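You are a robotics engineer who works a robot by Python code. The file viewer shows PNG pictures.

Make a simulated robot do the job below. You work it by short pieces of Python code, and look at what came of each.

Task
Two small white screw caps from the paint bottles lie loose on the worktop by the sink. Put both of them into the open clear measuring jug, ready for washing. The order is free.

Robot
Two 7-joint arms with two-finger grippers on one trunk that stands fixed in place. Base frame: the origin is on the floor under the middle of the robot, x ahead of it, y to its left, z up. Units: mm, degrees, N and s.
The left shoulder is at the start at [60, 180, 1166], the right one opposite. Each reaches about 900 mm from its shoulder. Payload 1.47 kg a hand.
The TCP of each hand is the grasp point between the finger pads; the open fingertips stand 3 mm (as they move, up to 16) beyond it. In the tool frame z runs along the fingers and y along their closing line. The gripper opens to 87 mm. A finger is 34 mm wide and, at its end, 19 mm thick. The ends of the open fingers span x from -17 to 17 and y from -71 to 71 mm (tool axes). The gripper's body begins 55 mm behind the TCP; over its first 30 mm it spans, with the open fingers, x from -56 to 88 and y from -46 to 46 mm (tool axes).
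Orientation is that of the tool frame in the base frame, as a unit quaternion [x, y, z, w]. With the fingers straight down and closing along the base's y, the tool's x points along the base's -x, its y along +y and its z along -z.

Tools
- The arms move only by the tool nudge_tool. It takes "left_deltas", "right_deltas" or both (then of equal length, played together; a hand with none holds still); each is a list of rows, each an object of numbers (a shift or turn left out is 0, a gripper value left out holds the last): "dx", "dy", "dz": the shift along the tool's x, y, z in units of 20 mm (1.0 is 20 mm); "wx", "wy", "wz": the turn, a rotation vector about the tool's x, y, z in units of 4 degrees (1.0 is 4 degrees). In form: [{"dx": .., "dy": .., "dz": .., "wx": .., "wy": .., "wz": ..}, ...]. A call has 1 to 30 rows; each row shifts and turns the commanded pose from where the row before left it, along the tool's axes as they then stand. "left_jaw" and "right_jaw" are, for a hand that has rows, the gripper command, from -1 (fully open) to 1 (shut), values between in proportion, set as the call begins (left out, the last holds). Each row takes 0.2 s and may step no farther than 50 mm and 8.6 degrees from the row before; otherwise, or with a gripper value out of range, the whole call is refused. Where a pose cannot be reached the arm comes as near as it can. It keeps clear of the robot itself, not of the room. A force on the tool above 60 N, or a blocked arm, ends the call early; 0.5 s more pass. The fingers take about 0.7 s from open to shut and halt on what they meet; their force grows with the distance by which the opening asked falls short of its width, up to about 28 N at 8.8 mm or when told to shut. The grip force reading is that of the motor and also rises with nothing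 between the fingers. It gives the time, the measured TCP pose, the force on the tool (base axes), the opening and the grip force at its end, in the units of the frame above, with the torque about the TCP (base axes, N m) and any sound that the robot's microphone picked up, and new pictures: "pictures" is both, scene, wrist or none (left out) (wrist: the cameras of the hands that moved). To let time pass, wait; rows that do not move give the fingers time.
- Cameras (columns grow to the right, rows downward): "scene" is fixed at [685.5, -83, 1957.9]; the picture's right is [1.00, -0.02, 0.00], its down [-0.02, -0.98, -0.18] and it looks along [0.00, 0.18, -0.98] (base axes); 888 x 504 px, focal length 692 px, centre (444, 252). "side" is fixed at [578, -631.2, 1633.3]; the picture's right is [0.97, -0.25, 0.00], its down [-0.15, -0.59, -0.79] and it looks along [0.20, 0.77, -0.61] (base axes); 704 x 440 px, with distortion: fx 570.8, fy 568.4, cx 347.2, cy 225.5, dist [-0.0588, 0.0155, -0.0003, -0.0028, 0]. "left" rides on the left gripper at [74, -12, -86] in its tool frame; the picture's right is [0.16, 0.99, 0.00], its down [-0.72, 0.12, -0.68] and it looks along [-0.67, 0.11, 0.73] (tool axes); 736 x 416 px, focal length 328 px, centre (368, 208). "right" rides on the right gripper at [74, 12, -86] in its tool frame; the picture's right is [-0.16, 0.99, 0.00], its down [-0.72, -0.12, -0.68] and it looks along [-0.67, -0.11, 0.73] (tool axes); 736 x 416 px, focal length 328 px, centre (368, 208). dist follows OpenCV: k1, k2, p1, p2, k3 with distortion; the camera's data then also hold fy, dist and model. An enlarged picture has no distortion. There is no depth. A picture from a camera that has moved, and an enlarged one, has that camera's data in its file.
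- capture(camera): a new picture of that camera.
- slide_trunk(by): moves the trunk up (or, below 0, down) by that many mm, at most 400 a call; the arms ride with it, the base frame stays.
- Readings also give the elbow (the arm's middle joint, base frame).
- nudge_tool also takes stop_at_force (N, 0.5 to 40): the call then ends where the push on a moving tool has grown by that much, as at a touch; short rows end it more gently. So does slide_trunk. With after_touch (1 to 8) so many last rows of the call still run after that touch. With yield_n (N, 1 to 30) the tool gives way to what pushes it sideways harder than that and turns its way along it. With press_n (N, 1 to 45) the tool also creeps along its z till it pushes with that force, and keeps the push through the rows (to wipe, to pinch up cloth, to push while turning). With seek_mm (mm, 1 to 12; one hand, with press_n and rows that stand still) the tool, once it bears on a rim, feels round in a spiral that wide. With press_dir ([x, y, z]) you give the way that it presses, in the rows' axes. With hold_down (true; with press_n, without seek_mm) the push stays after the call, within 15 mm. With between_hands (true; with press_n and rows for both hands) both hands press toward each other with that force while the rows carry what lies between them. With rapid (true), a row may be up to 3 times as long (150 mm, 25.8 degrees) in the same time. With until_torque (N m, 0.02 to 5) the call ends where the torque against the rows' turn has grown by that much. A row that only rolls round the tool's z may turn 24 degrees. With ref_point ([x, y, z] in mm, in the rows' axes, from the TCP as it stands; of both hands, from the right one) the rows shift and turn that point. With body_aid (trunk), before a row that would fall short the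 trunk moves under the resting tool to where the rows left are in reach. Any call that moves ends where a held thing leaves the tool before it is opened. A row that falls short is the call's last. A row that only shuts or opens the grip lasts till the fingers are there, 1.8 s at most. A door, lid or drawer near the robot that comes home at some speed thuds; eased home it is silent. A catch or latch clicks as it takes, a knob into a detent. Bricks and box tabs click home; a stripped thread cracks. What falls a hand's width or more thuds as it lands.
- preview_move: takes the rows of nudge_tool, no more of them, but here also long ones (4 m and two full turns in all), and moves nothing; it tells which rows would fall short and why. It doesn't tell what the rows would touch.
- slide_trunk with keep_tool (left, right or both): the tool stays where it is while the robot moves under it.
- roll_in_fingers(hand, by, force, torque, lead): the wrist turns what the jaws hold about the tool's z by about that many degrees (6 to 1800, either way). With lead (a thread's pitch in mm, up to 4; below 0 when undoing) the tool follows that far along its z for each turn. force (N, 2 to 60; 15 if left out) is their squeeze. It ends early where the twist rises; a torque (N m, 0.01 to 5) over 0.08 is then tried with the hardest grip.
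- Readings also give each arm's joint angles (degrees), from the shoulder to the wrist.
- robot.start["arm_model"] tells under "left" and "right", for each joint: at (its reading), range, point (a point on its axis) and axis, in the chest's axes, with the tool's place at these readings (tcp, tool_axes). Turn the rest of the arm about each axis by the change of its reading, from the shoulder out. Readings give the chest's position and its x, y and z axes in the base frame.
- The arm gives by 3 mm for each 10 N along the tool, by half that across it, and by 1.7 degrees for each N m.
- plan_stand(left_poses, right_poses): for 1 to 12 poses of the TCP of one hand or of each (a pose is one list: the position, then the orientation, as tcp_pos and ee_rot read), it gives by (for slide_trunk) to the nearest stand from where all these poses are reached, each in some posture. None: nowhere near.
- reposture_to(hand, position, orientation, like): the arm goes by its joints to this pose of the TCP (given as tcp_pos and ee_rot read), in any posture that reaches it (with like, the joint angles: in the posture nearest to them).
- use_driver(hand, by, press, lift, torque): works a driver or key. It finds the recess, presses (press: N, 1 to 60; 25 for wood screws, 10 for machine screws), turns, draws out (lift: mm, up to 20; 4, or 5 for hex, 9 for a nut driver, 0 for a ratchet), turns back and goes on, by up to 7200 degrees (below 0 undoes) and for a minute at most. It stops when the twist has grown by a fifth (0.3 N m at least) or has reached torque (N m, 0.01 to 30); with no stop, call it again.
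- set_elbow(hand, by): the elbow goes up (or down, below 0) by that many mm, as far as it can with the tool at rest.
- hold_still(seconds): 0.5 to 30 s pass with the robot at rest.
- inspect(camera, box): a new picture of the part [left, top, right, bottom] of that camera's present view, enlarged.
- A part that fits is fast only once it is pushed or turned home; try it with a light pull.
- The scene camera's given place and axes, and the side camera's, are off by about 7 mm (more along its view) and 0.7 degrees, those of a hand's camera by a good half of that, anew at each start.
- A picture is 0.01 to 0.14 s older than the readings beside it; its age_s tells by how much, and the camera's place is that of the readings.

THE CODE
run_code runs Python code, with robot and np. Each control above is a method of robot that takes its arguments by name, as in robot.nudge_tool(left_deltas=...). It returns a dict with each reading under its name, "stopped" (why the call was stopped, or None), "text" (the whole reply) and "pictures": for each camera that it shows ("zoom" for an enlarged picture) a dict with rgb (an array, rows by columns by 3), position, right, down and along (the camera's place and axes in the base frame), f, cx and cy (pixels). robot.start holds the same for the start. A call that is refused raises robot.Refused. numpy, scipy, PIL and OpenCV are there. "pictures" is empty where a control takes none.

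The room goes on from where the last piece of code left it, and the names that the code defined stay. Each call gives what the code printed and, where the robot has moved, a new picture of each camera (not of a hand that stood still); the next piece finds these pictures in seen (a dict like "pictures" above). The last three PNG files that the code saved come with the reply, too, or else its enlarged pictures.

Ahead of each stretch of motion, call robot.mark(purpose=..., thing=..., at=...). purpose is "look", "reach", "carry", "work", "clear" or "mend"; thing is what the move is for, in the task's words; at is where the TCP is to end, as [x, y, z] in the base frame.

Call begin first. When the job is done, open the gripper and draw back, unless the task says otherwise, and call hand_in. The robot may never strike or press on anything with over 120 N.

Request:
begin()

```text
The code runs in /workdir/runs/start0.
time: 0.0
left_tcp_pos: [487.0, 213.4, 1362.7]
left_ee_rot: [0.001, 1.0, 0.0, 0.0]
left_ft_force: [-0.2, -0.1, -0.2]
left_wrist_torque: [-0.01, -0.01, -0.02]
left_width: 86.8
left_finger_force: 0.1
left_joint angles: [-11.2, 10.5, 2.8, 81.6, -20.0, 92.8, 13.8]
left_elbow: [161.7, 278.2, 1505.8]
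right_tcp_pos: [506.2, -196.0, 1328.7]
right_ee_rot: [-0.001, 1.0, 0.0, 0.0]
right_ft_force: [-0.5, 0.0, -0.5]
right_wrist_torque: [0.0, 0.0, 0.01]
right_width: 87.0
right_finger_force: 0.0
right_joint angles: [-16.2, 13.5, -3.5, 83.7, -18.7, 87.5, 14.4]
right_elbow: [177.9, -270.7, 1503.2]
trunk travel left (down, up): [-165.0, 65.0]
chest position: [29.8, 0.0, 1165.1]
chest axes: [[1.0, 0.0, 0.0], [0.0, 1.0, 0.0], [0.0, 0.0, 1.0]]
at 0 s; pictures: scene, right, left, side
```

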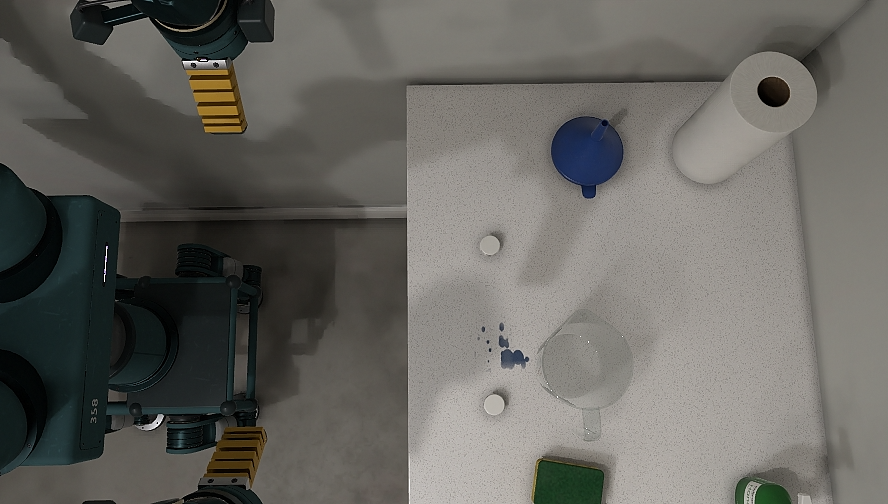

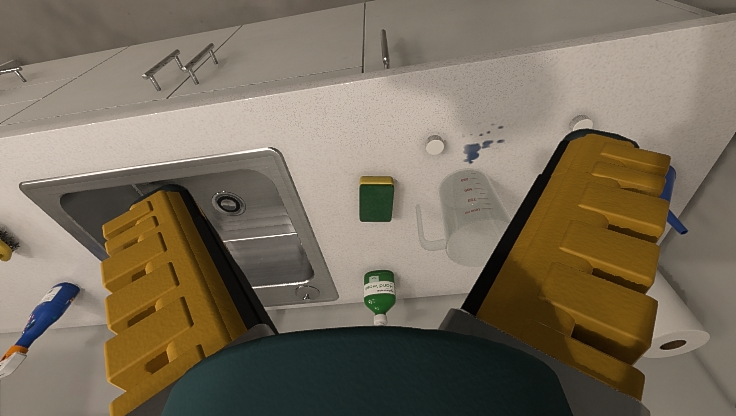

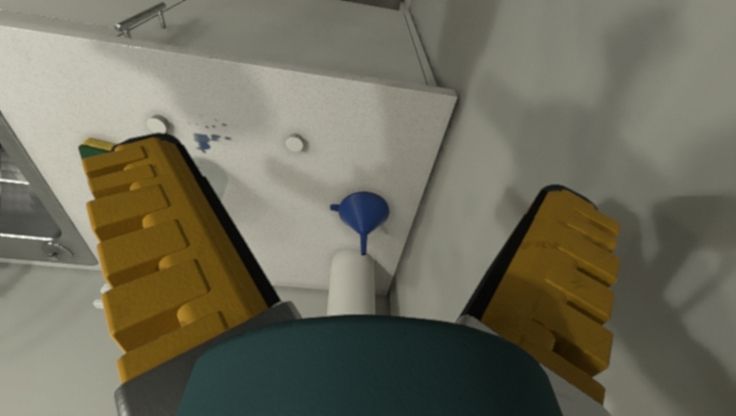

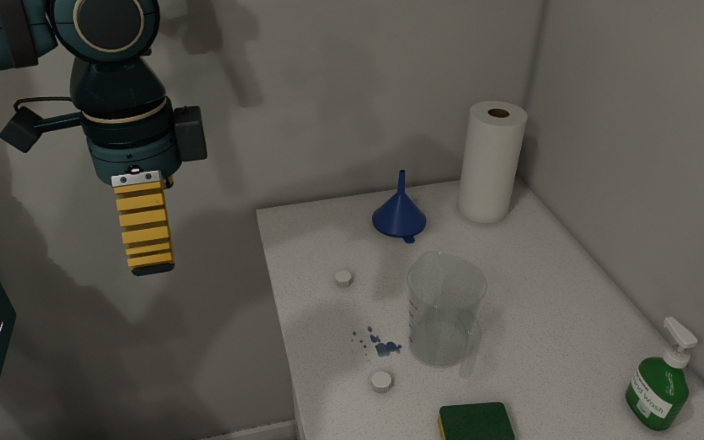

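```python
import numpy as np, cv2
from PIL import Image
S=robot.start
print(S.keys())
for k,p in S['pictures'].items():
    print(k,{a:(b if a!='rgb' else b.shape) for a,b in p.items()})
print(S['arm_model'])
z1=robot.inspect(camera='scene',box=[455,215,535,275])
z2=robot.inspect(camera='scene',box=[455,375,535,435])
z3=robot.inspect(camera='scene',box=[500,290,680,450])
for z in (z1,z2,z3):
    print({a:(b if a!='rgb' else b.shape) for a,b in z['pictures']['zoom'].items()})
```

```text
dict_keys(['stopped', 'text', 'time', 'left_tcp_pos', 'left_ee_rot', 'left_ft_force', 'left_wrist_torque', 'left_width', 'left_finger_force', 'left_joint angles', 'left_elbow', 'right_tcp_pos', 'right_ee_rot', 'right_ft_force', 'right_wrist_torque', 'right_width', 'right_finger_force', 'right_joint angles', 'right_elbow', 'trunk travel left (down, up)', 'chest position', 'chest axes', 'pictures', 'arm_model'])
scene {'position': array([ 685.5,  -83. , 1957.9]), 'right': array([ 0.9998, -0.0211,  0.    ]), 'down': array([-0.0207, -0.9832, -0.1812]), 'along': array([ 0.0038,  0.1811, -0.9834]), 'f': 692.4, 'cx': 444.0, 'cy': 252.0, 'age_s': 0.028, 'rgb': (504, 888, 3)}
right {'position': array([ 432.8, -182.9, 1415.9]), 'right': array([0.159 , 0.9873, 0.0014]), 'down': array([ 0.7235, -0.1174,  0.6803]), 'along': array([ 0.6718, -0.1072, -0.733 ]), 'f': 328.2, 'cx': 368.0, 'cy': 208.0, 'age_s': 0.014, 'rgb': (416, 736, 3)}
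left {'position': array([ 414.4,  201.5, 1449.6]), 'right': array([-0.1603,  0.987 , -0.0016]), 'down': array([0.7241, 0.1187, 0.6794]), 'along': array([ 0.6708,  0.1078, -0.7337]), 'f': 328.2, 'cx': 368.0, 'cy': 208.0, 'age_s': 0.014, 'rgb': (416, 736, 3)}
side {'position': array([ 578. , -631.2, 1633.3]), 'right': array([ 0.969 , -0.2472,  0.    ]), 'down': array([-0.1505, -0.5897, -0.7935]), 'along': array([ 0.1962,  0.7689, -0.6086]), 'f': 570.8, 'cx': 347.2, 'cy': 225.5, 'fy': 568.4, 'dist': array([-0.0588,  0.0155, -0.0003, -0.0028,  0.    ]), 'model': 'radial', 'age_s': 0.024, 'rgb': (440, 704, 3)}
{'left': {'at': [-11.15, 10.47, 2.82, 81.55, -19.98, 92.85, 13.8], 'range': [[-129.0, 129.0], [-84.0, 118.0], [-147.0, 147.0], [2.0, 147.0], [-164.0, 164.0], [-115.0, 115.0], [-172.0, 172.0]], 'point': [[30.0, 122.9, -155.6], [30.0, 179.7, 0.0], [49.5, 212.9, 102.2], [130.7, 279.7, 337.3], [236.3, 266.9, 377.9], [457.9, 212.5, 389.2], [457.9, 212.5, 319.2]], 'axis': [[0.0, 0.3429, 0.9394], [0.1935, 0.9216, -0.3364], [-0.1783, -0.3042, -0.9358], [0.2407, 0.9086, -0.3412], [-0.9699, 0.2383, -0.0496], [0.2386, 0.9711, 0.0], [0.0, 0.0, 1.0]], 'slides': [False, False, False, False, False, False, False], 'tcp': [457.9, 212.5, 196.8], 'tool_axes': [[-1.0, 0.0, 0.0], [0.0, 1.0, 0.0], [0.0, 0.0, -1.0]]}, 'right': {'at': [-16.18, 13.52, -3.47, 83.72, -18.73, 87.52, 14.38], 'range': [[-129.0, 129.0], [-84.0, 118.0], [-147.0, 147.0], [2.0, 147.0], [-164.0, 164.0], [-115.0, 115.0], [-172.0, 172.0]], 'point': [[30.0, -122.9, -155.6], [30.0, -179.7, 0.0], [54.5, -209.4, 102.2], [147.4, -268.3, 335.1], [255.9, -252.9, 365.9], [477.0, -196.3, 356.1], [477.0, -196.2, 286.1]], 'axis': [[0.0, 0.3429, -0.9394], [-0.2787, 0.9022, 0.3293], [0.2246, -0.2722, 0.9357], [-0.2216, 0.9208, 0.321],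 [0.9678, 0.248, -0.0432], [-0.2482, 0.9687, 0.0002], [0.0, 0.0002, -1.0]], 'slides': [False, False, False, False, False, False, False], 'tcp': [477.0, -196.2, 163.7], 'tool_axes': [[-1.0, 0.0001, 0.0], [0.0001, 1.0, 0.0002], [0.0, 0.0002, -1.0]]}}
{'position': array([ 685.5,  -83. , 1957.9]), 'right': array([ 0.9998, -0.0211,  0.    ]), 'down': array([-0.0207, -0.9832, -0.1812]), 'along': array([ 0.0038,  0.1811, -0.9834]), 'f': 5815.9, 'cx': 15.6, 'cy': 310.8, 'age_s': 0.028, 'rgb': (504, 888, 3)}
{'position': array([ 685.5,  -83. , 1957.9]), 'right': array([ 0.9998, -0.0211,  0.    ]), 'down': array([-0.0207, -0.9832, -0.1812]), 'along': array([ 0.0038,  0.1811, -0.9834]), 'f': 5815.9, 'cx': 15.6, 'cy': -1033.2, 'age_s': 0.028, 'rgb': (504, 888, 3)}
{'position': array([ 685.5,  -83. , 1957.9]), 'right': array([ 0.9998, -0.0211,  0.    ]), 'down': array([-0.0207, -0.9832, -0.1812]), 'along': array([ 0.0038,  0.1811, -0.9834]), 'f': 2180.9, 'cx': -15.9, 'cy': -119.7, 'age_s': 0.028, 'rgb': (504, 888, 3)}
at 0 s; pictures: 002_zoom.png, 003_zoom.png, 004_zoom.png
```

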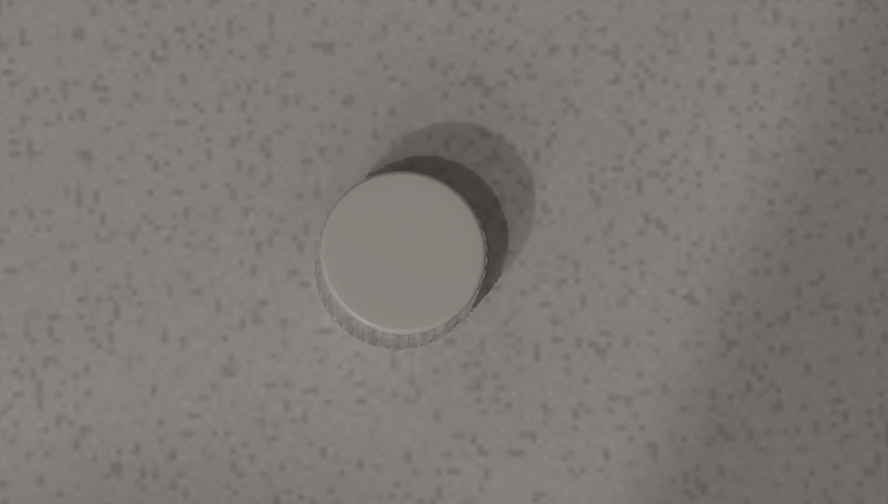

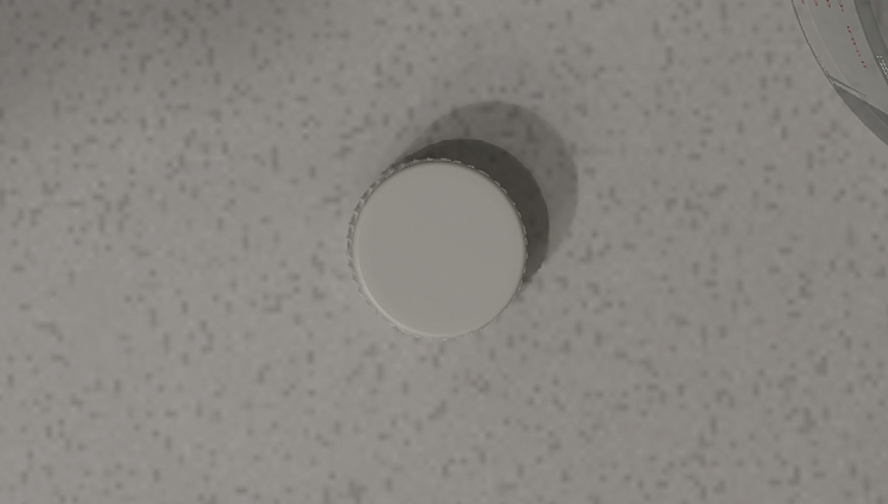

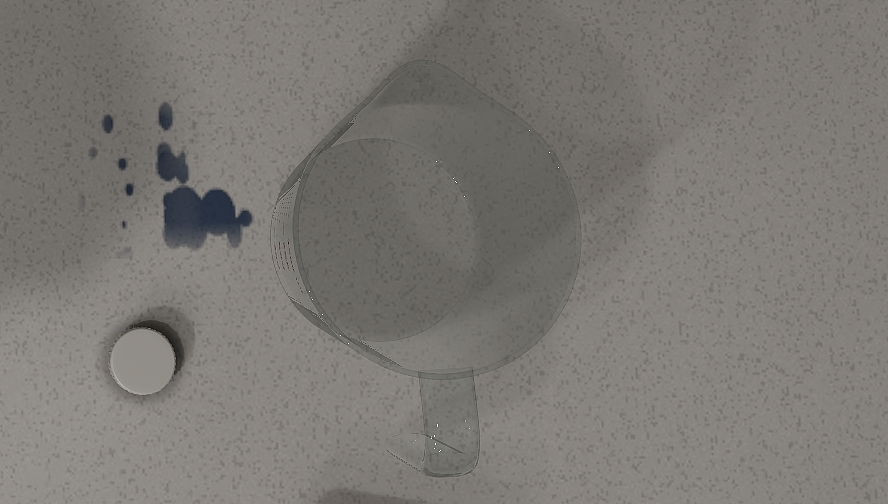

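```python
s1=robot.inspect(camera='side',box=[304,253,384,303])
s2=robot.inspect(camera='side',box=[341,356,421,406])
s3=robot.inspect(camera='side',box=[330,235,570,385])
for z in (s1,s2,s3):
    print({a:(b if a!='rgb' else b.shape) for a,b in z['pictures']['zoom'].items()})
```

```text
{'position': array([ 578. , -631.2, 1633.3]), 'right': array([ 0.969 , -0.2472,  0.    ]), 'down': array([-0.1505, -0.5897, -0.7935]), 'along': array([ 0.1962,  0.7689, -0.6086]), 'f': 5005.8, 'cx': 379.5, 'cy': -242.5, 'age_s': 0.024, 'rgb': (442, 704, 3)}
{'position': array([ 578. , -631.2, 1633.3]), 'right': array([ 0.969 , -0.2472,  0.    ]), 'down': array([-0.1505, -0.5897, -0.7935]), 'along': array([ 0.1962,  0.7689, -0.6086]), 'f': 4922.6, 'cx': 56.6, 'cy': -1134.2, 'age_s': 0.024, 'rgb': (442, 704, 3)}
{'position': array([ 578. , -631.2, 1633.3]), 'right': array([ 0.969 , -0.2472,  0.    ]), 'down': array([-0.1505, -0.5897, -0.7935]), 'along': array([ 0.1962,  0.7689, -0.6086]), 'f': 1645.4, 'cx': 49.9, 'cy': -27.5, 'age_s': 0.024, 'rgb': (442, 704, 3)}
at 0 s; pictures: 005_zoom.png, 006_zoom.png, 007_zoom.png
```

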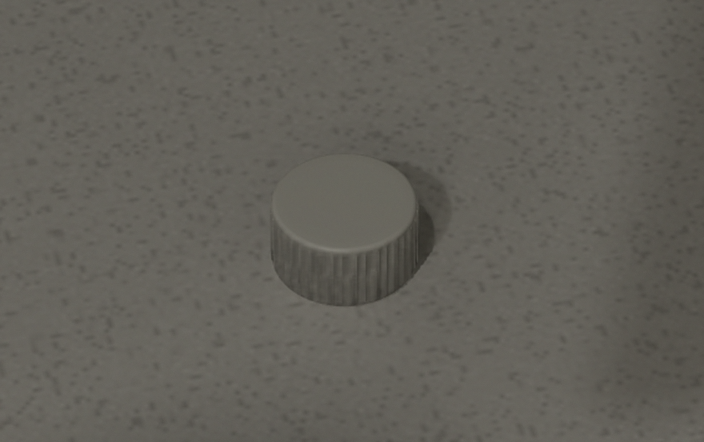

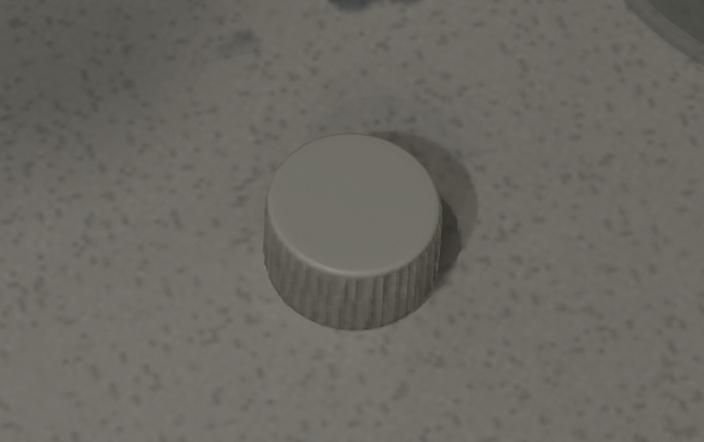

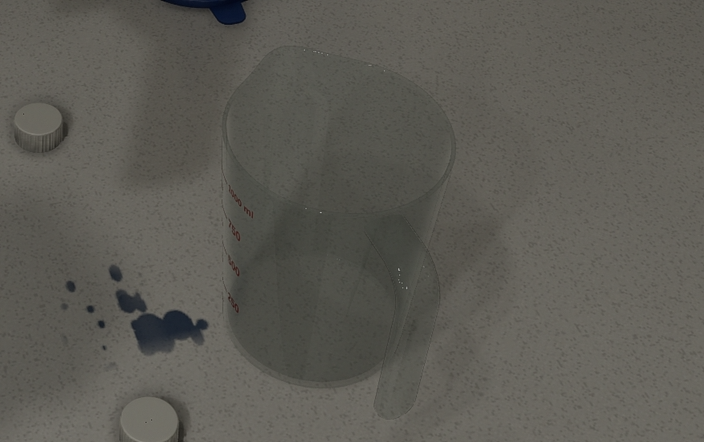

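```python
r1=robot.inspect(camera='right',box=[350,110,630,280])
r2=robot.inspect(camera='right',box=[385,115,505,183])
l1=robot.inspect(camera='left',box=[135,85,325,192])
for z in (r1,r2,l1):
    print({a:(b if a!='rgb' else b.shape) for a,b in z['pictures']['zoom'].items()})
```

```text
{'position': array([ 432.8, -182.9, 1415.9]), 'right': array([0.159 , 0.9873, 0.0014]), 'down': array([ 0.7235, -0.1174,  0.6803]), 'along': array([ 0.6718, -0.1072, -0.733 ]), 'f': 803.1, 'cx': 69.5, 'cy': 239.8, 'age_s': 0.014, 'rgb': (416, 736, 3)}
{'position': array([ 432.8, -182.9, 1415.9]), 'right': array([0.159 , 0.9873, 0.0014]), 'down': array([ 0.7235, -0.1174,  0.6803]), 'along': array([ 0.6718, -0.1072, -0.733 ]), 'f': 2007.8, 'cx': -103.1, 'cy': 568.9, 'age_s': 0.014, 'rgb': (416, 736, 3)}
{'position': array([ 414.4,  201.5, 1449.6]), 'right': array([-0.1603,  0.987 , -0.0016]), 'down': array([0.7241, 0.1187, 0.6794]), 'along': array([ 0.6708,  0.1078, -0.7337]), 'f': 1271.3, 'cx': 902.6, 'cy': 477.2, 'age_s': 0.014, 'rgb': (416, 736, 3)}
at 0 s; pictures: 008_zoom.png, 009_zoom.png, 010_zoom.png
```

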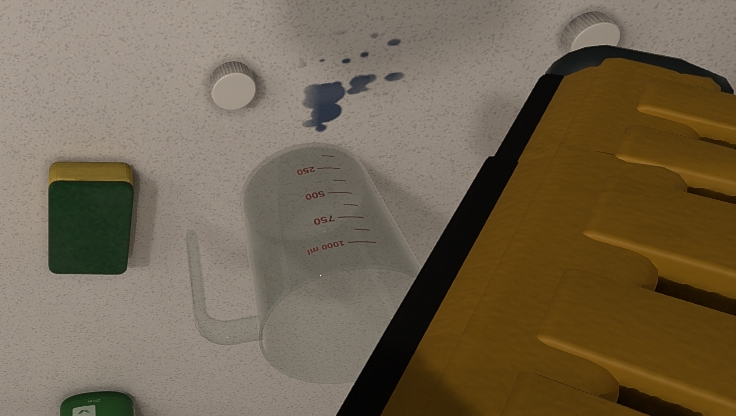

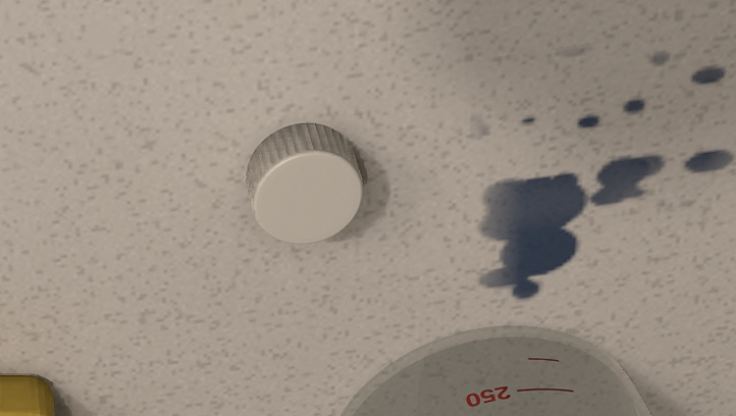

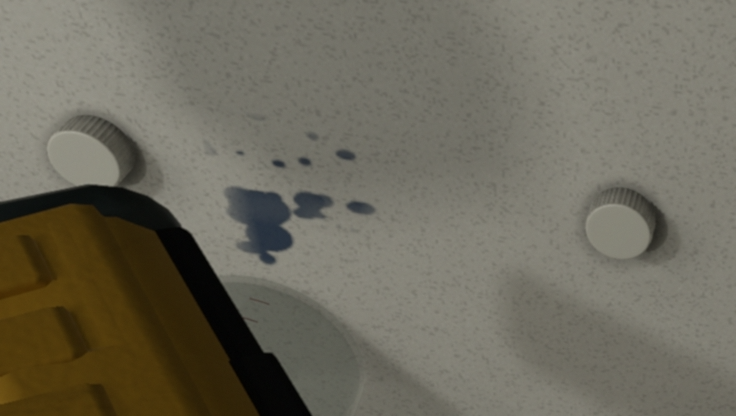

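```python
def Z(r): return r['pictures']['zoom']
def ray(p,u,v):
    d=p['right']*(u-p['cx'])/p['f']+p['down']*(v-p['cy'])/p.get('fy',p['f'])+p['along']
    return np.array(p['position'],float),d/np.linalg.norm(d)
def tri(obs):
    A=np.zeros((3,3));b=np.zeros(3);rs=[]
    for p,u,v in obs:
        o,d=ray(p,u,v);M=np.eye(3)-np.outer(d,d);A+=M;b+=M@o;rs.append((o,M))
    x=np.linalg.solve(A,b)
    return x.round(1),[round(float(np.linalg.norm(M@(x-o))),1) for o,M in rs]
def onz(p,u,v,z):
    o,d=ray(p,u,v);return o+d*(z-o[2])/d[2]
def proj(p,X):
    d=np.array(X)-p['position'];a=d@p['along']
    return np.stack([p['cx']+p['f']*(d@p['right'])/a,p['cy']+p.get('fy',p['f'])*(d@p['down'])/a],-1)
print('capA(left)',tri([(Z(z1),403,252),(Z(s1),344,203),(Z(l1),619,230)]))
print('capB(right)',tri([(Z(z2),441,249),(Z(s2),353,204),(Z(l1),83,160),(Z(r2),308,196)]))
print('spot1',tri([(Z(z3),108,124),(Z(s3),70.5,286),(Z(l1),346,154.5),(Z(r2),708,75)]))
print('spot2',tri([(Z(z3),129.5,189.5),(Z(s3),101,324),(Z(l1),278.5,163),(Z(r2),588.5,121.5)]))
print('spot3',tri([(Z(z3),245,218),(Z(s3),202,324),(Z(l1),267,258),(Z(r2),526,289)]))
P=S['pictures']
print('corner',tri([(P['scene'],407,85.5),(P['left'],457,96)]))
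```

```text
capA(left) (array([760.3, 118.3, 922.8]), [1.3, 1.9, 1.4])
capB(right) (array([ 759. , -120.1,  926.1]), [0.7, 2.8, 2.1, 3.9])
spot1 (array([746.6,  -8. , 911.1]), [1.9, 2.9, 1.5, 4.9])
spot2 (array([756. , -39.7, 911.3]), [1.6, 2.8, 1.6, 4.6])
spot3 (array([811. , -54.3, 912. ]), [1.9, 2.9, 1.2, 4.4])
corner (array([634.9, 394.8, 888.2]), [1.3, 1.3])
at 0 s; pictures: none, as the robot has not moved
```

```python
print('rim',tri([(Z(z3),438,235),(Z(s3),339,136)]))
print('base',tri([(Z(z3),376,240),(Z(s3),323,316)]))
def draw(pz,circs,name):
    im=pz['rgb'].copy()
    im=np.clip((im.astype(float)-im.mean())*2.5+128,0,255).astype(np.uint8)
    im=cv2.resize(im,None,fx=1.5,fy=1.5)
    t=np.linspace(0,2*np.pi,48)
    for c,r in circs:
        X=np.array(c)+np.stack([r*np.cos(t),r*np.sin(t),0*t],1)
        for u,v in proj(pz,X)*1.5: cv2.circle(im,(int(u),int(v)),1,(255,0,0),-1)
    Image.fromarray(im).save(name)
rim=tri([(Z(z3),438,235),(Z(s3),339,136)])[0]; base=tri([(Z(z3),376,240),(Z(s3),323,316)])[0]
rr=144/2180.9*((rim-Z(z3)['position'])@Z(z3)['along']); rb=107/2180.9*((base-Z(z3)['position'])@Z(z3)['along'])
print(rr,rb)
for pz,n in((Z(z3),'a.png'),(Z(s3),'b.png'),(Z(r1),'c.png')): draw(pz,[(rim,rr),(base,rb)],n)
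```

```text
rim (array([ 873.1,  -68.4, 1053.3]), [1.4, 1.4])
base (array([875.5, -68.8, 914.3]), [4.8, 4.8])
58.9588901462699 50.51307947177772
at 0 s; pictures: a.png, b.png, c.png
```

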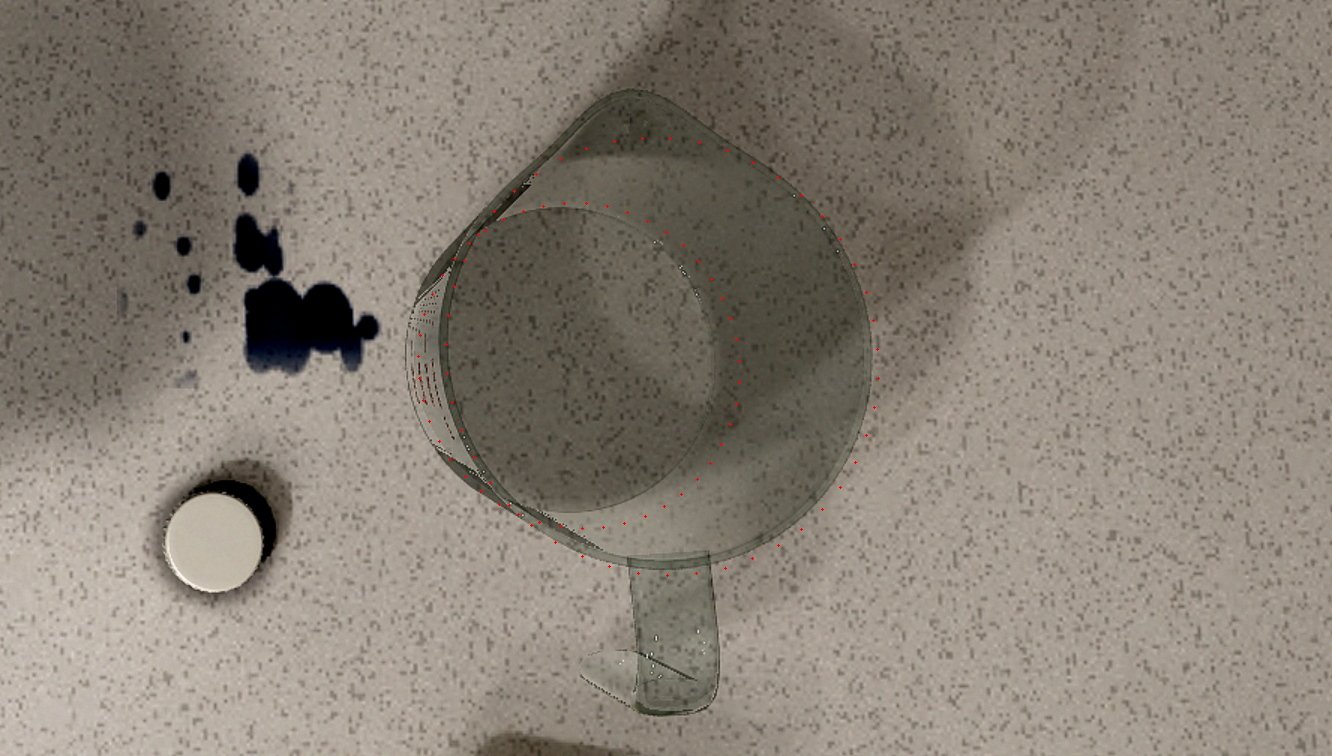

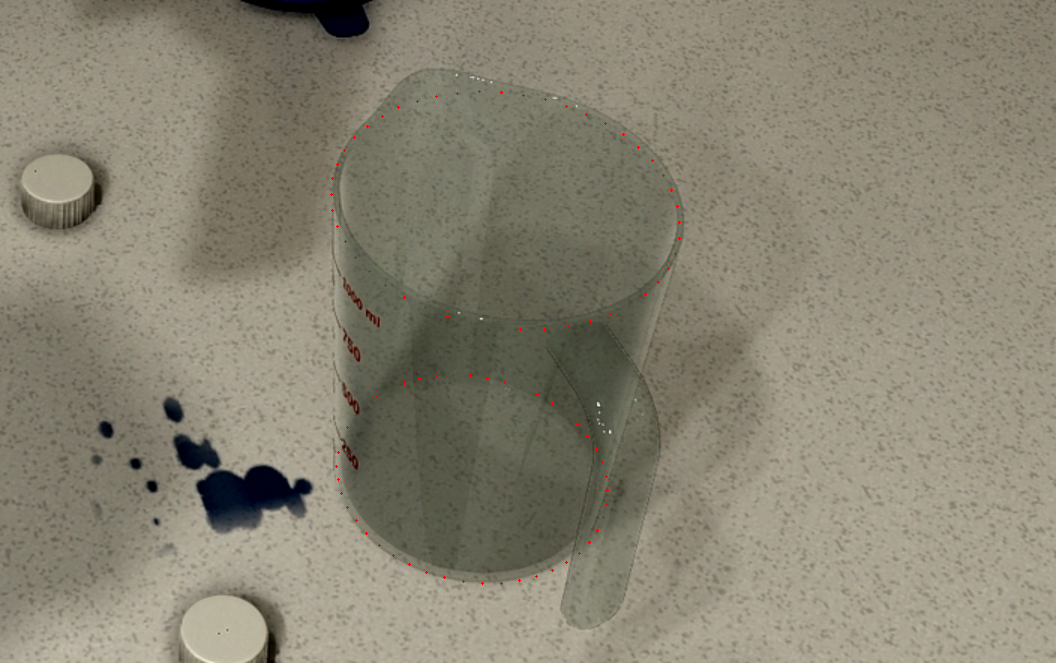

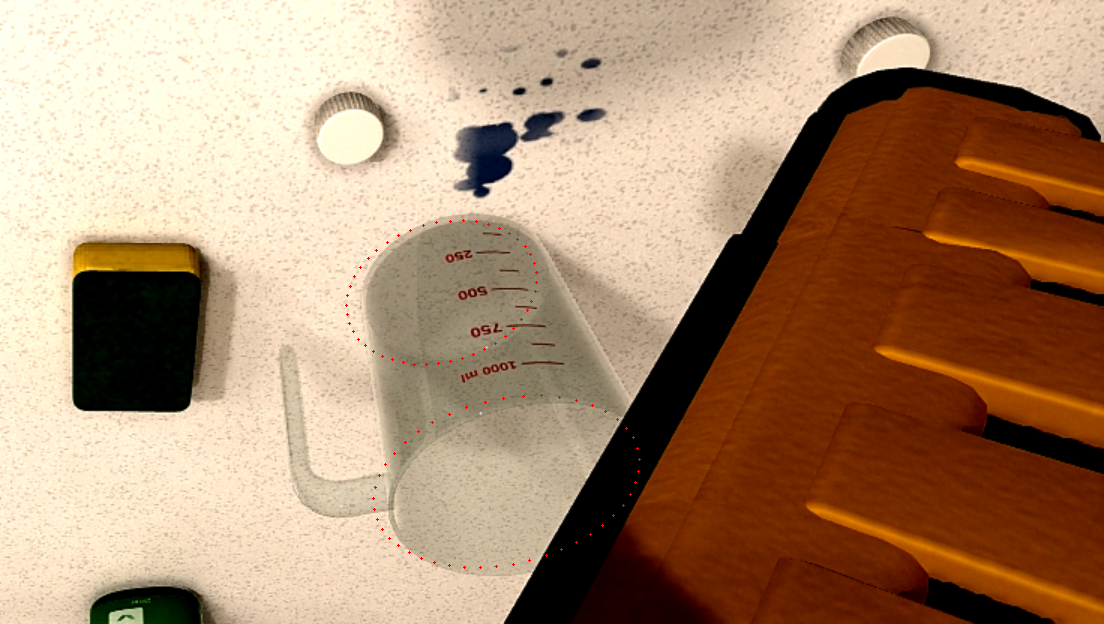

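```python
g1=robot.inspect(camera='side',box=[0,50,368,280])
g2=robot.inspect(camera='scene',box=[50,0,300,142])
g3=robot.inspect(camera='side',box=[90,205,210,280])
from scipy.spatial.transform import Rotation as Rot, Slerp
from scipy.optimize import least_squares
AM=S['arm_model']
def fk(hand,q,chest=np.array([29.8,0,1165.1])):
    m=AM[hand];R=np.eye(3);t=np.zeros(3);pts=[]
    for i in range(7):
        p=np.array(m['point'][i]);a=np.array(m['axis'][i]);a=a/np.linalg.norm(a)
        pts.append(R@p+t+chest)
        Ri=Rot.from_rotvec(a*np.radians(q[i]-m['at'][i])).as_matrix()
        t=R@(p-Ri@p)+t;R=R@Ri
    return R@np.array(m['tcp'])+t+chest,R@np.array(m['tool_axes']).T,pts
for e in (2,10,20,25,30,40,50,60,83.7):
    q=list(AM['right']['at']);q[3]=e
    _,_,pts=fk('right',q);print(e,np.linalg.norm(pts[5]-pts[1]).round(1))
R0=np.diag([-1.,1,-1])
def ori(yaw,tilt,roll=0):
    return Rot.from_euler('z',yaw,degrees=True).as_matrix()@Rot.from_euler('y',-tilt,degrees=True).as_matrix()@R0@Rot.from_euler('z',roll,degrees=True).as_matrix()
def pose(p,R): return [float(x) for x in p]+[float(x) for x in Rot.from_matrix(R).as_quat()]
print(ori(0,30))
for t in (30,35,40,45,50,55):
    r=robot.plan_stand(right_poses=[pose([865,-66,1045],ori(8,t))]);print(t,r['text'][:300])
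```

```text
2 701.2
10 703.8
20 702.4
25 699.6
30 695.6
40 683.5
50 666.2
60 643.9
83.7 571.8
[[-0.8660254  0.         0.5      ]
 [ 0.         1.         0.       ]
 [-0.5        0.        -0.8660254]]
30 by: None
35 by: None
40 by: None
45 by: None
50 by: 0.0
55 by: 0.0
at 0 s; pictures: scene, side, 011_zoom.png, 012_zoom.png, 013_zoom.png
```

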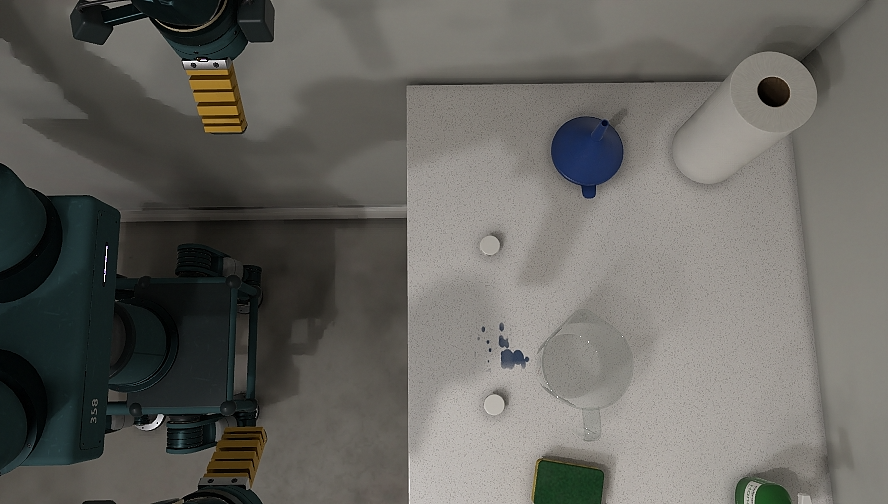

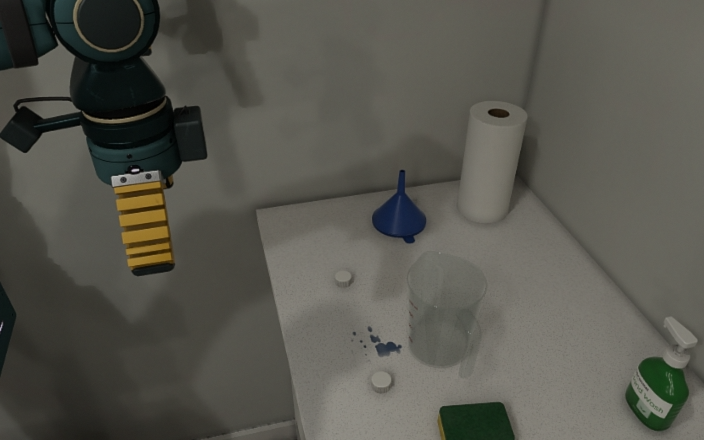

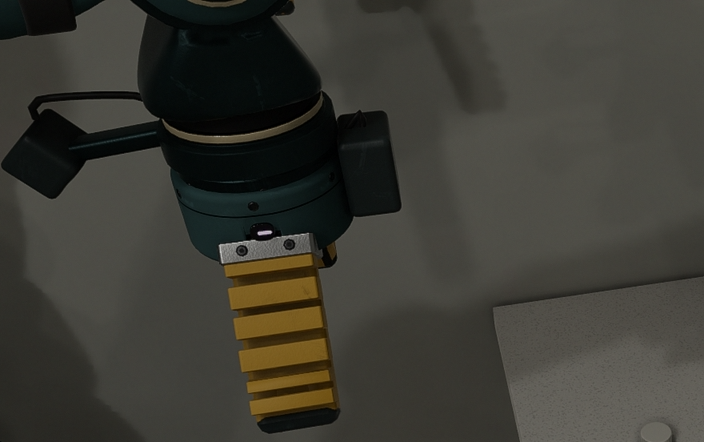

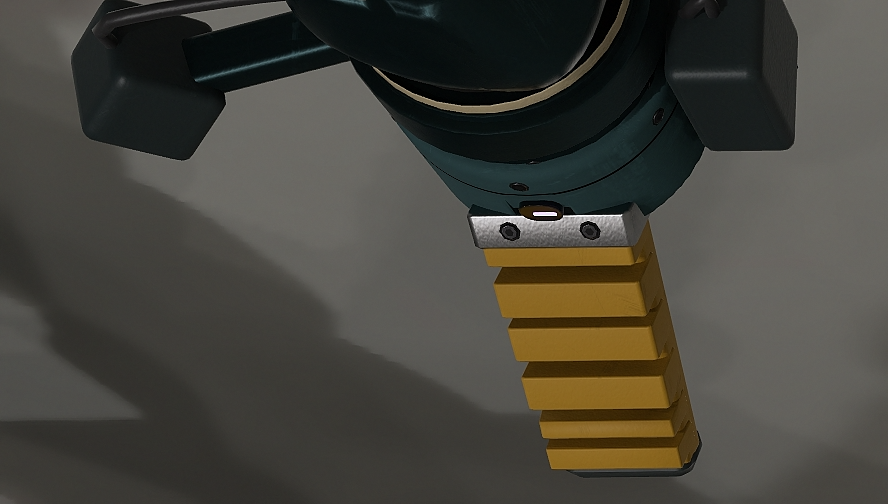

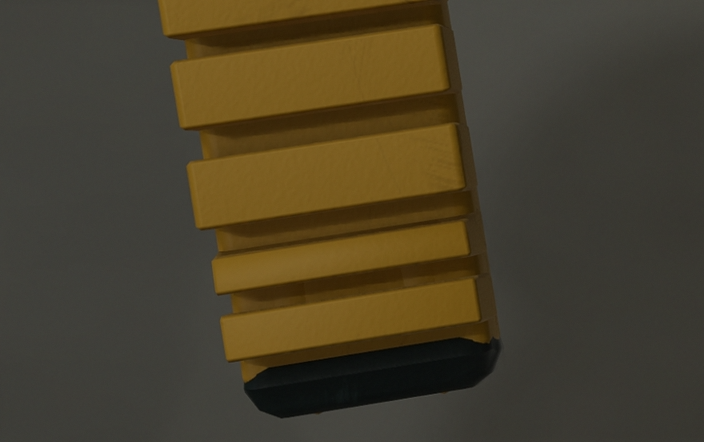

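```python
from scipy.special import comb
cur={'p':np.array(S['right_tcp_pos'],float),'R':Rot.from_quat(S['right_ee_rot']).as_matrix()}
def upd(r):
    cur['p']=np.array(r['right_tcp_pos'],float);cur['R']=Rot.from_quat(r['right_ee_rot']).as_matrix()
    print({k:r[k] for k in r if k.startswith('right') or k in('stopped','time','chest position')})
    for l in r['text'].split('\n'):
        if 'sound' in l.lower() or 'heard' in l.lower(): print(l)
def rows_from(poses):
    rows=[]
    for (p0,Ra),(p1,Rb) in zip(poses[:-1],poses[1:]):
        d=Ra.T@(p1-p0)/20;w=np.degrees(Rot.from_matrix(Ra.T@Rb).as_rotvec())/4
        rows.append(dict(dx=float(d[0]),dy=float(d[1]),dz=float(d[2]),wx=float(w[0]),wy=float(w[1]),wz=float(w[2])))
    return rows
def path(ctrl,R1,n,rs=(0,1),p0=None,Ra=None):
    p0=cur['p'] if p0 is None else p0; Ra=cur['R'] if Ra is None else Ra
    C=np.array([p0]+[np.array(c,float) for c in ctrl]);k=len(C)-1
    u=np.linspace(0,1,600)
    B=sum(comb(k,i)*(u**i*(1-u)**(k-i))[:,None]*C[i] for i in range(k+1))
    L=np.r_[0,np.cumsum(np.linalg.norm(np.diff(B,axis=0),axis=1))];L/=L[-1]
    t=np.linspace(0,1,n+1);s=t*t*(3-2*t)
    sl=Slerp([0,1],Rot.from_matrix([Ra,R1]))
    out=[]
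    for si in s:
        p=np.array([np.interp(si,L,B[:,j]) for j in range(3)])
        a=np.clip((si-rs[0])/(rs[1]-rs[0]),0,1)
        out.append((p,sl(a).as_matrix()))
    return out
SH=np.array([59.8,-179.7,1165.1])
def wd(p,R): return np.linalg.norm(p-R[:,2]*192.4-SH)
# camera housing extents in tool frame
pz=Z(g1)
for uv in [(0,165),(52,198),(88,150),(45,108),(402,210),(355,216),(385,110)]:
    o,d=ray(pz,*uv);X=o+d*(-205-o[1])/d[1];print(uv,(cur['R'].T@(X-cur['p'])).round(0))
seq=[(cur['p'],cur['R']),(np.array([741,-121,1000.]),ori(0,16)),(np.array([757,-120,932.]),ori(0,16)),(np.array([760,-110,1090.]),ori(4,30)),
 (np.array([868,-66,1090.]),ori(8,47)),(np.array([870,-66,1050.]),ori(8,47)),(np.array([740,100,1050.]),ori(22,28)),(np.array([762,119,934.]),ori(22,28))]
print([round(wd(*x)) for x in seq])
print(robot.preview_move(right_deltas=rows_from(seq))['text'])
```

```text
(0, 165) [  88.   -9. -103.]
(52, 198) [ 74.  -9. -86.]
(88, 150) [  55.   -9. -105.]
(45, 108) [  65.   -9. -125.]
(402, 210) [-61.  -9. -61.]
(355, 216) [-41.  -9. -61.]
(385, 110) [ -61.   -9. -109.]
[571, 631, 649, 614, 678, 678, 647, 676]
every row is in reach
at 0 s; pictures: scene, side
```

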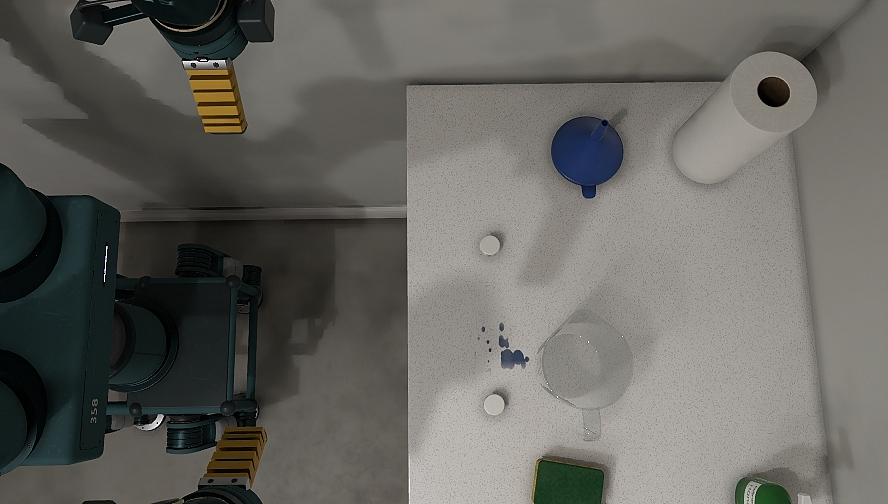

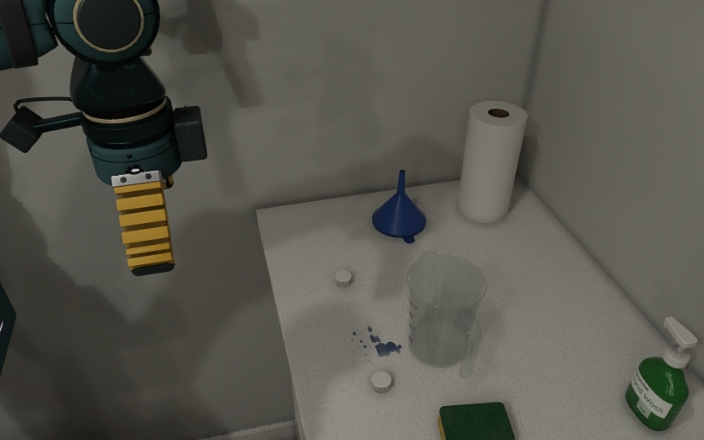

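```python
RB=ori(0,15)
pre=np.array([757,-118,932.])-RB[:,2]*55
ps=path([pre-RB[:,2]*150,pre],RB,16,rs=(0,0.85))
rows=rows_from(ps)
print(max(np.linalg.norm([r['dx'],r['dy'],r['dz']]) for r in rows)*20)
pv=robot.preview_move(right_deltas=rows)['text'];print(pv)
if 'every row' in pv:
    robot.mark(purpose='reach',thing='white screw cap',at=[757,-118,932])
    r=robot.nudge_tool(right_deltas=rows,right_jaw=-0.33);upd(r);print(pre)
```

```text
40.07168864068984
every row is in reach
{'stopped': None, 'time': 3.7, 'right_tcp_pos': [743.5, -118.8, 986.9], 'right_ee_rot': [0.0, 0.992, 0.001, 0.13], 'right_ft_force': [0.2, -0.1, 0.4], 'right_wrist_torque': [-0.01, -0.02, 0.0], 'right_width': 59.3, 'right_finger_force': 3.7, 'right_joint angles': [-8.4, 61.5, -6.1, 62.5, -22.4, 45.0, 18.0], 'right_elbow': [395.2, -182.8, 1317.3], "right joints allow a turn about the tool's z of": [190.0, -210.0], 'chest position': [29.6, 0.0, 1165.2]}
[ 742.76495252 -118.          985.12592045]
at 4 s; pictures: scene, right, side
```

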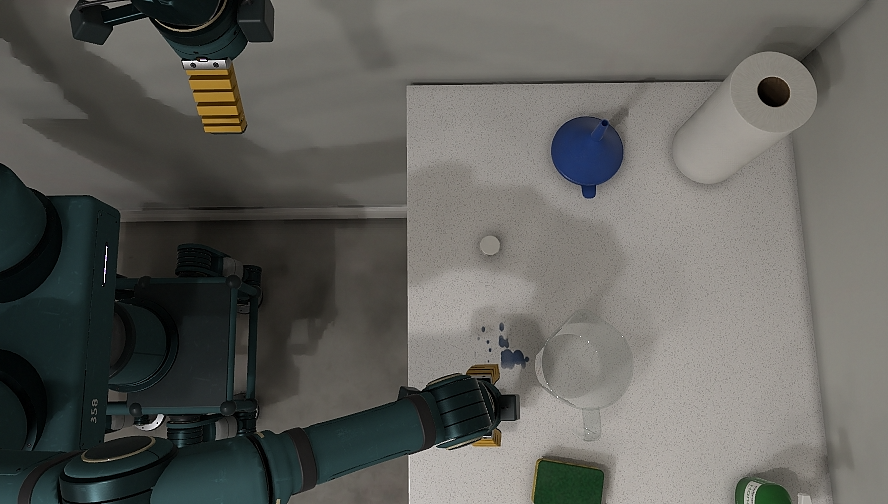

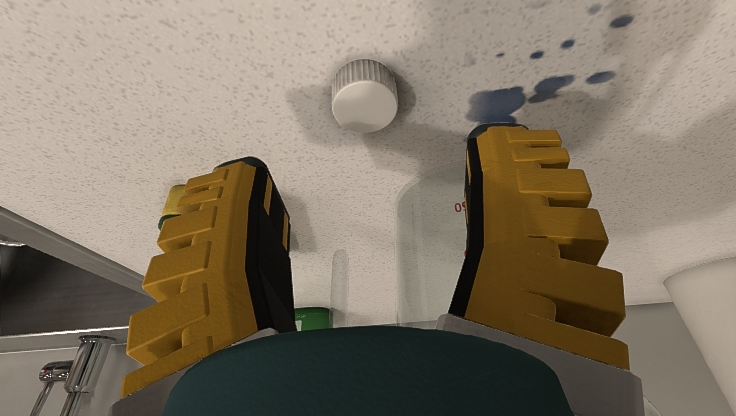

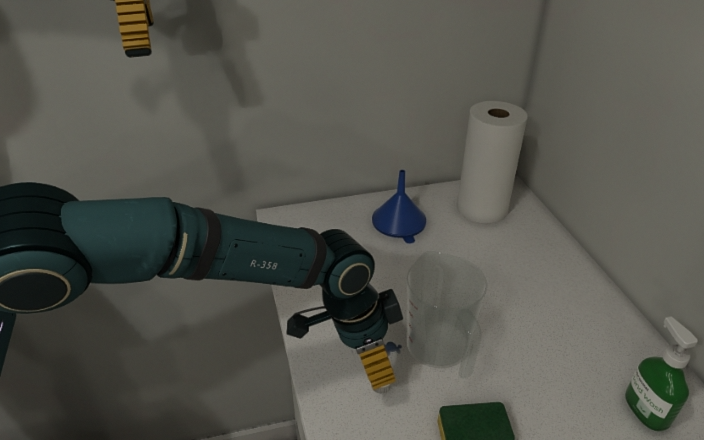

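```python
W1=seen['right']
print({a:b for a,b in W1.items() if a!='rgb'})
w1=robot.inspect(camera='right',box=[200,0,660,260])
w2=robot.inspect(camera='right',box=[285,50,445,140])
w3=robot.inspect(camera='side',box=[310,325,450,412])
```

```text
{'position': array([ 649.8, -106.3, 1051.6]), 'right': array([0.1524, 0.9875, 0.0396]), 'down': array([ 0.5249, -0.1149,  0.8434]), 'along': array([ 0.8374, -0.1077, -0.5358]), 'f': 328.2, 'cx': 368.0, 'cy': 208.0, 'age_s': 0.029}
at 4 s; pictures: 026_zoom.png, 027_zoom.png, 028_zoom.png
```

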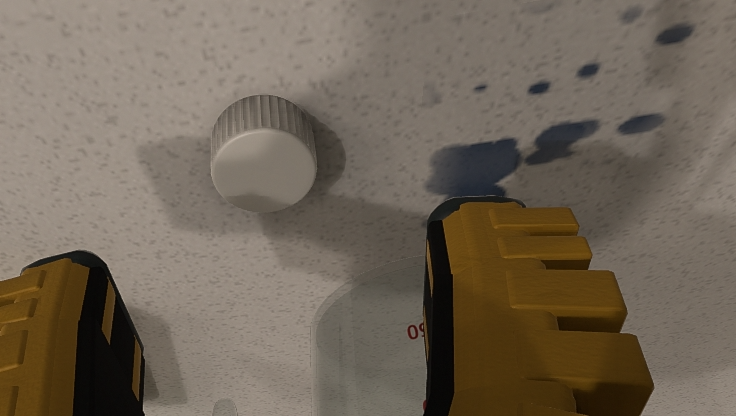

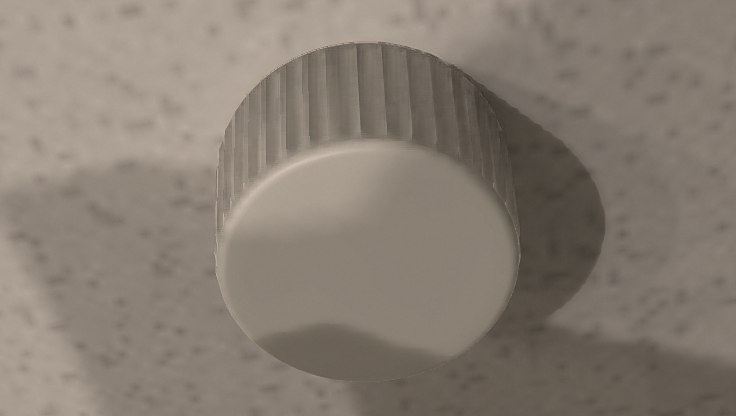

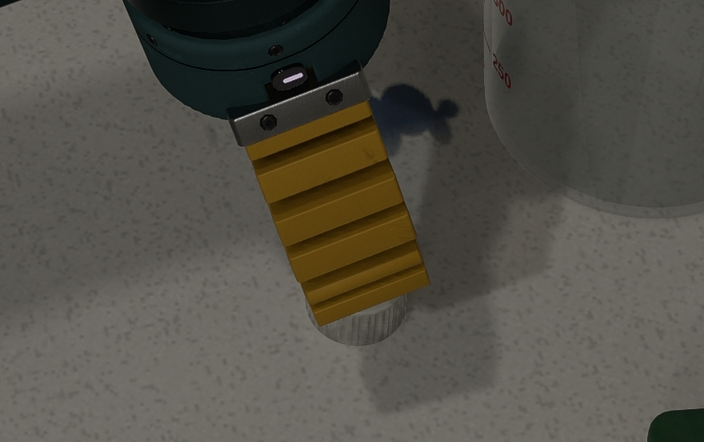

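```python
def circ_center_px(p,pts,z):
    X=np.array([onz(p,u,v,z) for u,v in pts])[:,:2]
    A=np.c_[2*X,np.ones(len(X))];s=np.linalg.lstsq(A,(X**2).sum(1),rcond=None)[0]
    c=np.r_[s[:2],z];rad=np.sqrt(s[2]+s[0]**2+s[1]**2)
    return c,rad,proj(p,c)
c,rad,uvB=circ_center_px(Z(w2),[(370,139),(300,152),(240,197),(218,262),(250,338),(350,381),(450,358),(505,300),(519,245),(490,187),(440,153)],925)
print(c,rad,uvB)
obs=[('A','scene',Z(z1),403,252),('A','side',Z(s1),344,203),('A','left',Z(l1),619,230),
('B','scene',Z(z2),441,249),('B','side',Z(s2),353,204),('B','left',Z(l1),83,160),('B','right',Z(r2),308,196),('B','right',Z(w2),*uvB),
('s1','scene',Z(z3),108,124),('s1','side',Z(s3),70.5,286),('s1','left',Z(l1),346,154.5),('s1','right',Z(r2),708,75),('s1','right',Z(w1),674,34),
('s2','scene',Z(z3),129.5,189.5),('s2','side',Z(s3),101,324),('s2','left',Z(l1),278.5,163),('s2','right',Z(r2),588.5,121.5),('s2','right',Z(w1),539.5,88),
('s3','scene',Z(z3),245,218),('s3','side',Z(s3),202,324),('s3','left',Z(l1),267,258),('s3','right',Z(r2),526,289),
('s4','scene',Z(z3),124,224.5),('s4','side',Z(s3),104,348),('s4','left',Z(l1),240,153),('s4','right',Z(r2),528.5,120),('s4','right',Z(w1),480,87.5),
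('s5','scene',Z(z3),122.5,164),('s5','side',Z(s3),90,309),('s5','left',Z(l1),305,161),('s5','right',Z(r2),634,105.5),('s5','right',Z(w1),587.5,70)]
cams=['scene','side','left','right']
def corr(p,e):
    M=np.array([p['right'],p['down'],p['along']]).T
    M2=M@Rot.from_rotvec(np.radians(e[3:])).as_matrix()
    q=dict(p);q['position']=p['position']+M@e[:3];q['right'],q['down'],q['along']=M2.T
    return q
def ba(obs):
    names=sorted({o[0] for o in obs})
    x0=np.r_[np.zeros(24),np.concatenate([tri([o[2:] for o in obs if o[0]==n])[0] for n in names])]
    def f(x):
        E={c:x[6*i:6*i+6] for i,c in enumerate(cams)};X={n:x[24+3*i:27+3*i] for i,n in enumerate(names)}
        res=[]
        for n,c,p,u,v in obs:
            q=corr(p,E[c]);d=np.linalg.norm(X[n]-q['position'])
            res+=list((proj(q,X[n])-[u,v])/p['f']*d/0.5)
        for c in cams:
            k=1 if c in('scene','side') else .55
            res+=list(E[c]/(k*np.array([4,4,6,.4,.4,.4])))
        zs=np.array([X[n][2] for n in names if n[0]=='s']);res+=list((zs-zs.mean())/0.2)
        res.append((X['A'][2]-X['B'][2])/0.7)
        return np.array(res)
    s=least_squares(f,x0);x=s.x;sd=np.sqrt(np.diag(np.linalg.inv(s.jac.T@s.jac)))
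    print('cost',s.cost)
    for i,n in enumerate(names):print(n,x[24+3*i:27+3*i].round(1),sd[24+3*i:27+3*i].round(1))
    E={c:x[6*i:6*i+6] for i,c in enumerate(cams)}
    for c in cams:print(c,E[c].round(2))
    return E,{n:x[24+3*i:27+3*i] for i,n in enumerate(names)}
E,X=ba(obs)
print('rim',tri([(corr(Z(z3),E['scene']),438,235),(corr(Z(s3),E['side']),339,136)]))
# finger features in the tool frame (near face x=17)
for nm,uv in [('Lpad',(266,166)),('Rpad',(469,139)),('Ltip',(245,157)),('Rtip',(495,123)),('Lknee',(246,262)),('Rknee',(484,234))]:
  for q in (W1,corr(W1,E['right'])):
    o,d=ray(q,*uv);o=cur['R'].T@(o-cur['p']);d=cur['R'].T@d
    print(nm,(o+d*(14-o[0])/d[0]).round(1),end=' ')
  print()
```

```text
[ 757.94654218 -119.4455269   925.        ] 15.946458849352856 [367.50659489 269.64786381]
cost 8.066897779446688
A [754.7 119.6 928.4] [2.4 1.9 2.4]
B [ 754.9 -119.2  928.8] [2.3 1.7 2.4]
s1 [742.3  -7.6 914.3] [2.3 1.7 2.4]
s2 [751.8 -39.1 914.3] [2.3 1.7 2.4]
s3 [806.6 -53.5 914.3] [2.4 1.8 2.4]
s4 [748.8 -55.7 914.3] [2.3 1.7 2.4]
s5 [748.7 -26.9 914.3] [2.3 1.7 2.4]
scene [-1.57 -0.88 -8.87  0.11 -0.2  -0.34]
side [-1.92 -0.74  1.4   0.1  -0.27  0.15]
left [-0.95 -0.48  2.07  0.02 -0.01  0.23]
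right [ 0.56  0.1   2.49  0.14 -0.24 -0.11]
rim (array([ 869.1,  -65.6, 1054.7]), [0.4, 0.4])
Lpad [ 14.  -32.7   6. ] Lpad [ 14.  -31.8   5.5] 
Rpad [14.  35.7  6. ] Rpad [14.  35.   5.5] 
Ltip [ 14.  -42.6  13.8] Ltip [ 14.  -41.5  13.1] 
Rtip [14.  45.9 13.5] Rtip [14.  44.8 12.9] 
Lknee [ 14.  -27.8 -35.9] Lknee [ 14.  -26.7 -35.5] 
Rknee [ 14.   30.3 -34.7] Rknee [ 14.   29.8 -34.1]
at 4 s; pictures: none, as the robot has not moved
```

```python
f1=robot.inspect(camera='right',box=[170,140,350,242])
f2=robot.inspect(camera='right',box=[420,110,600,212])
f3=robot.inspect(camera='left',box=[60,0,300,136])
for z,n in((f1,'a.png'),(f2,'b.png'),(f3,'c.png')):
    im=(255*(Z(z)['rgb']/255.)**0.5).astype(np.uint8);Image.fromarray(im).save(n)
```

```text
at 4 s; pictures: a.png, b.png, c.png
```

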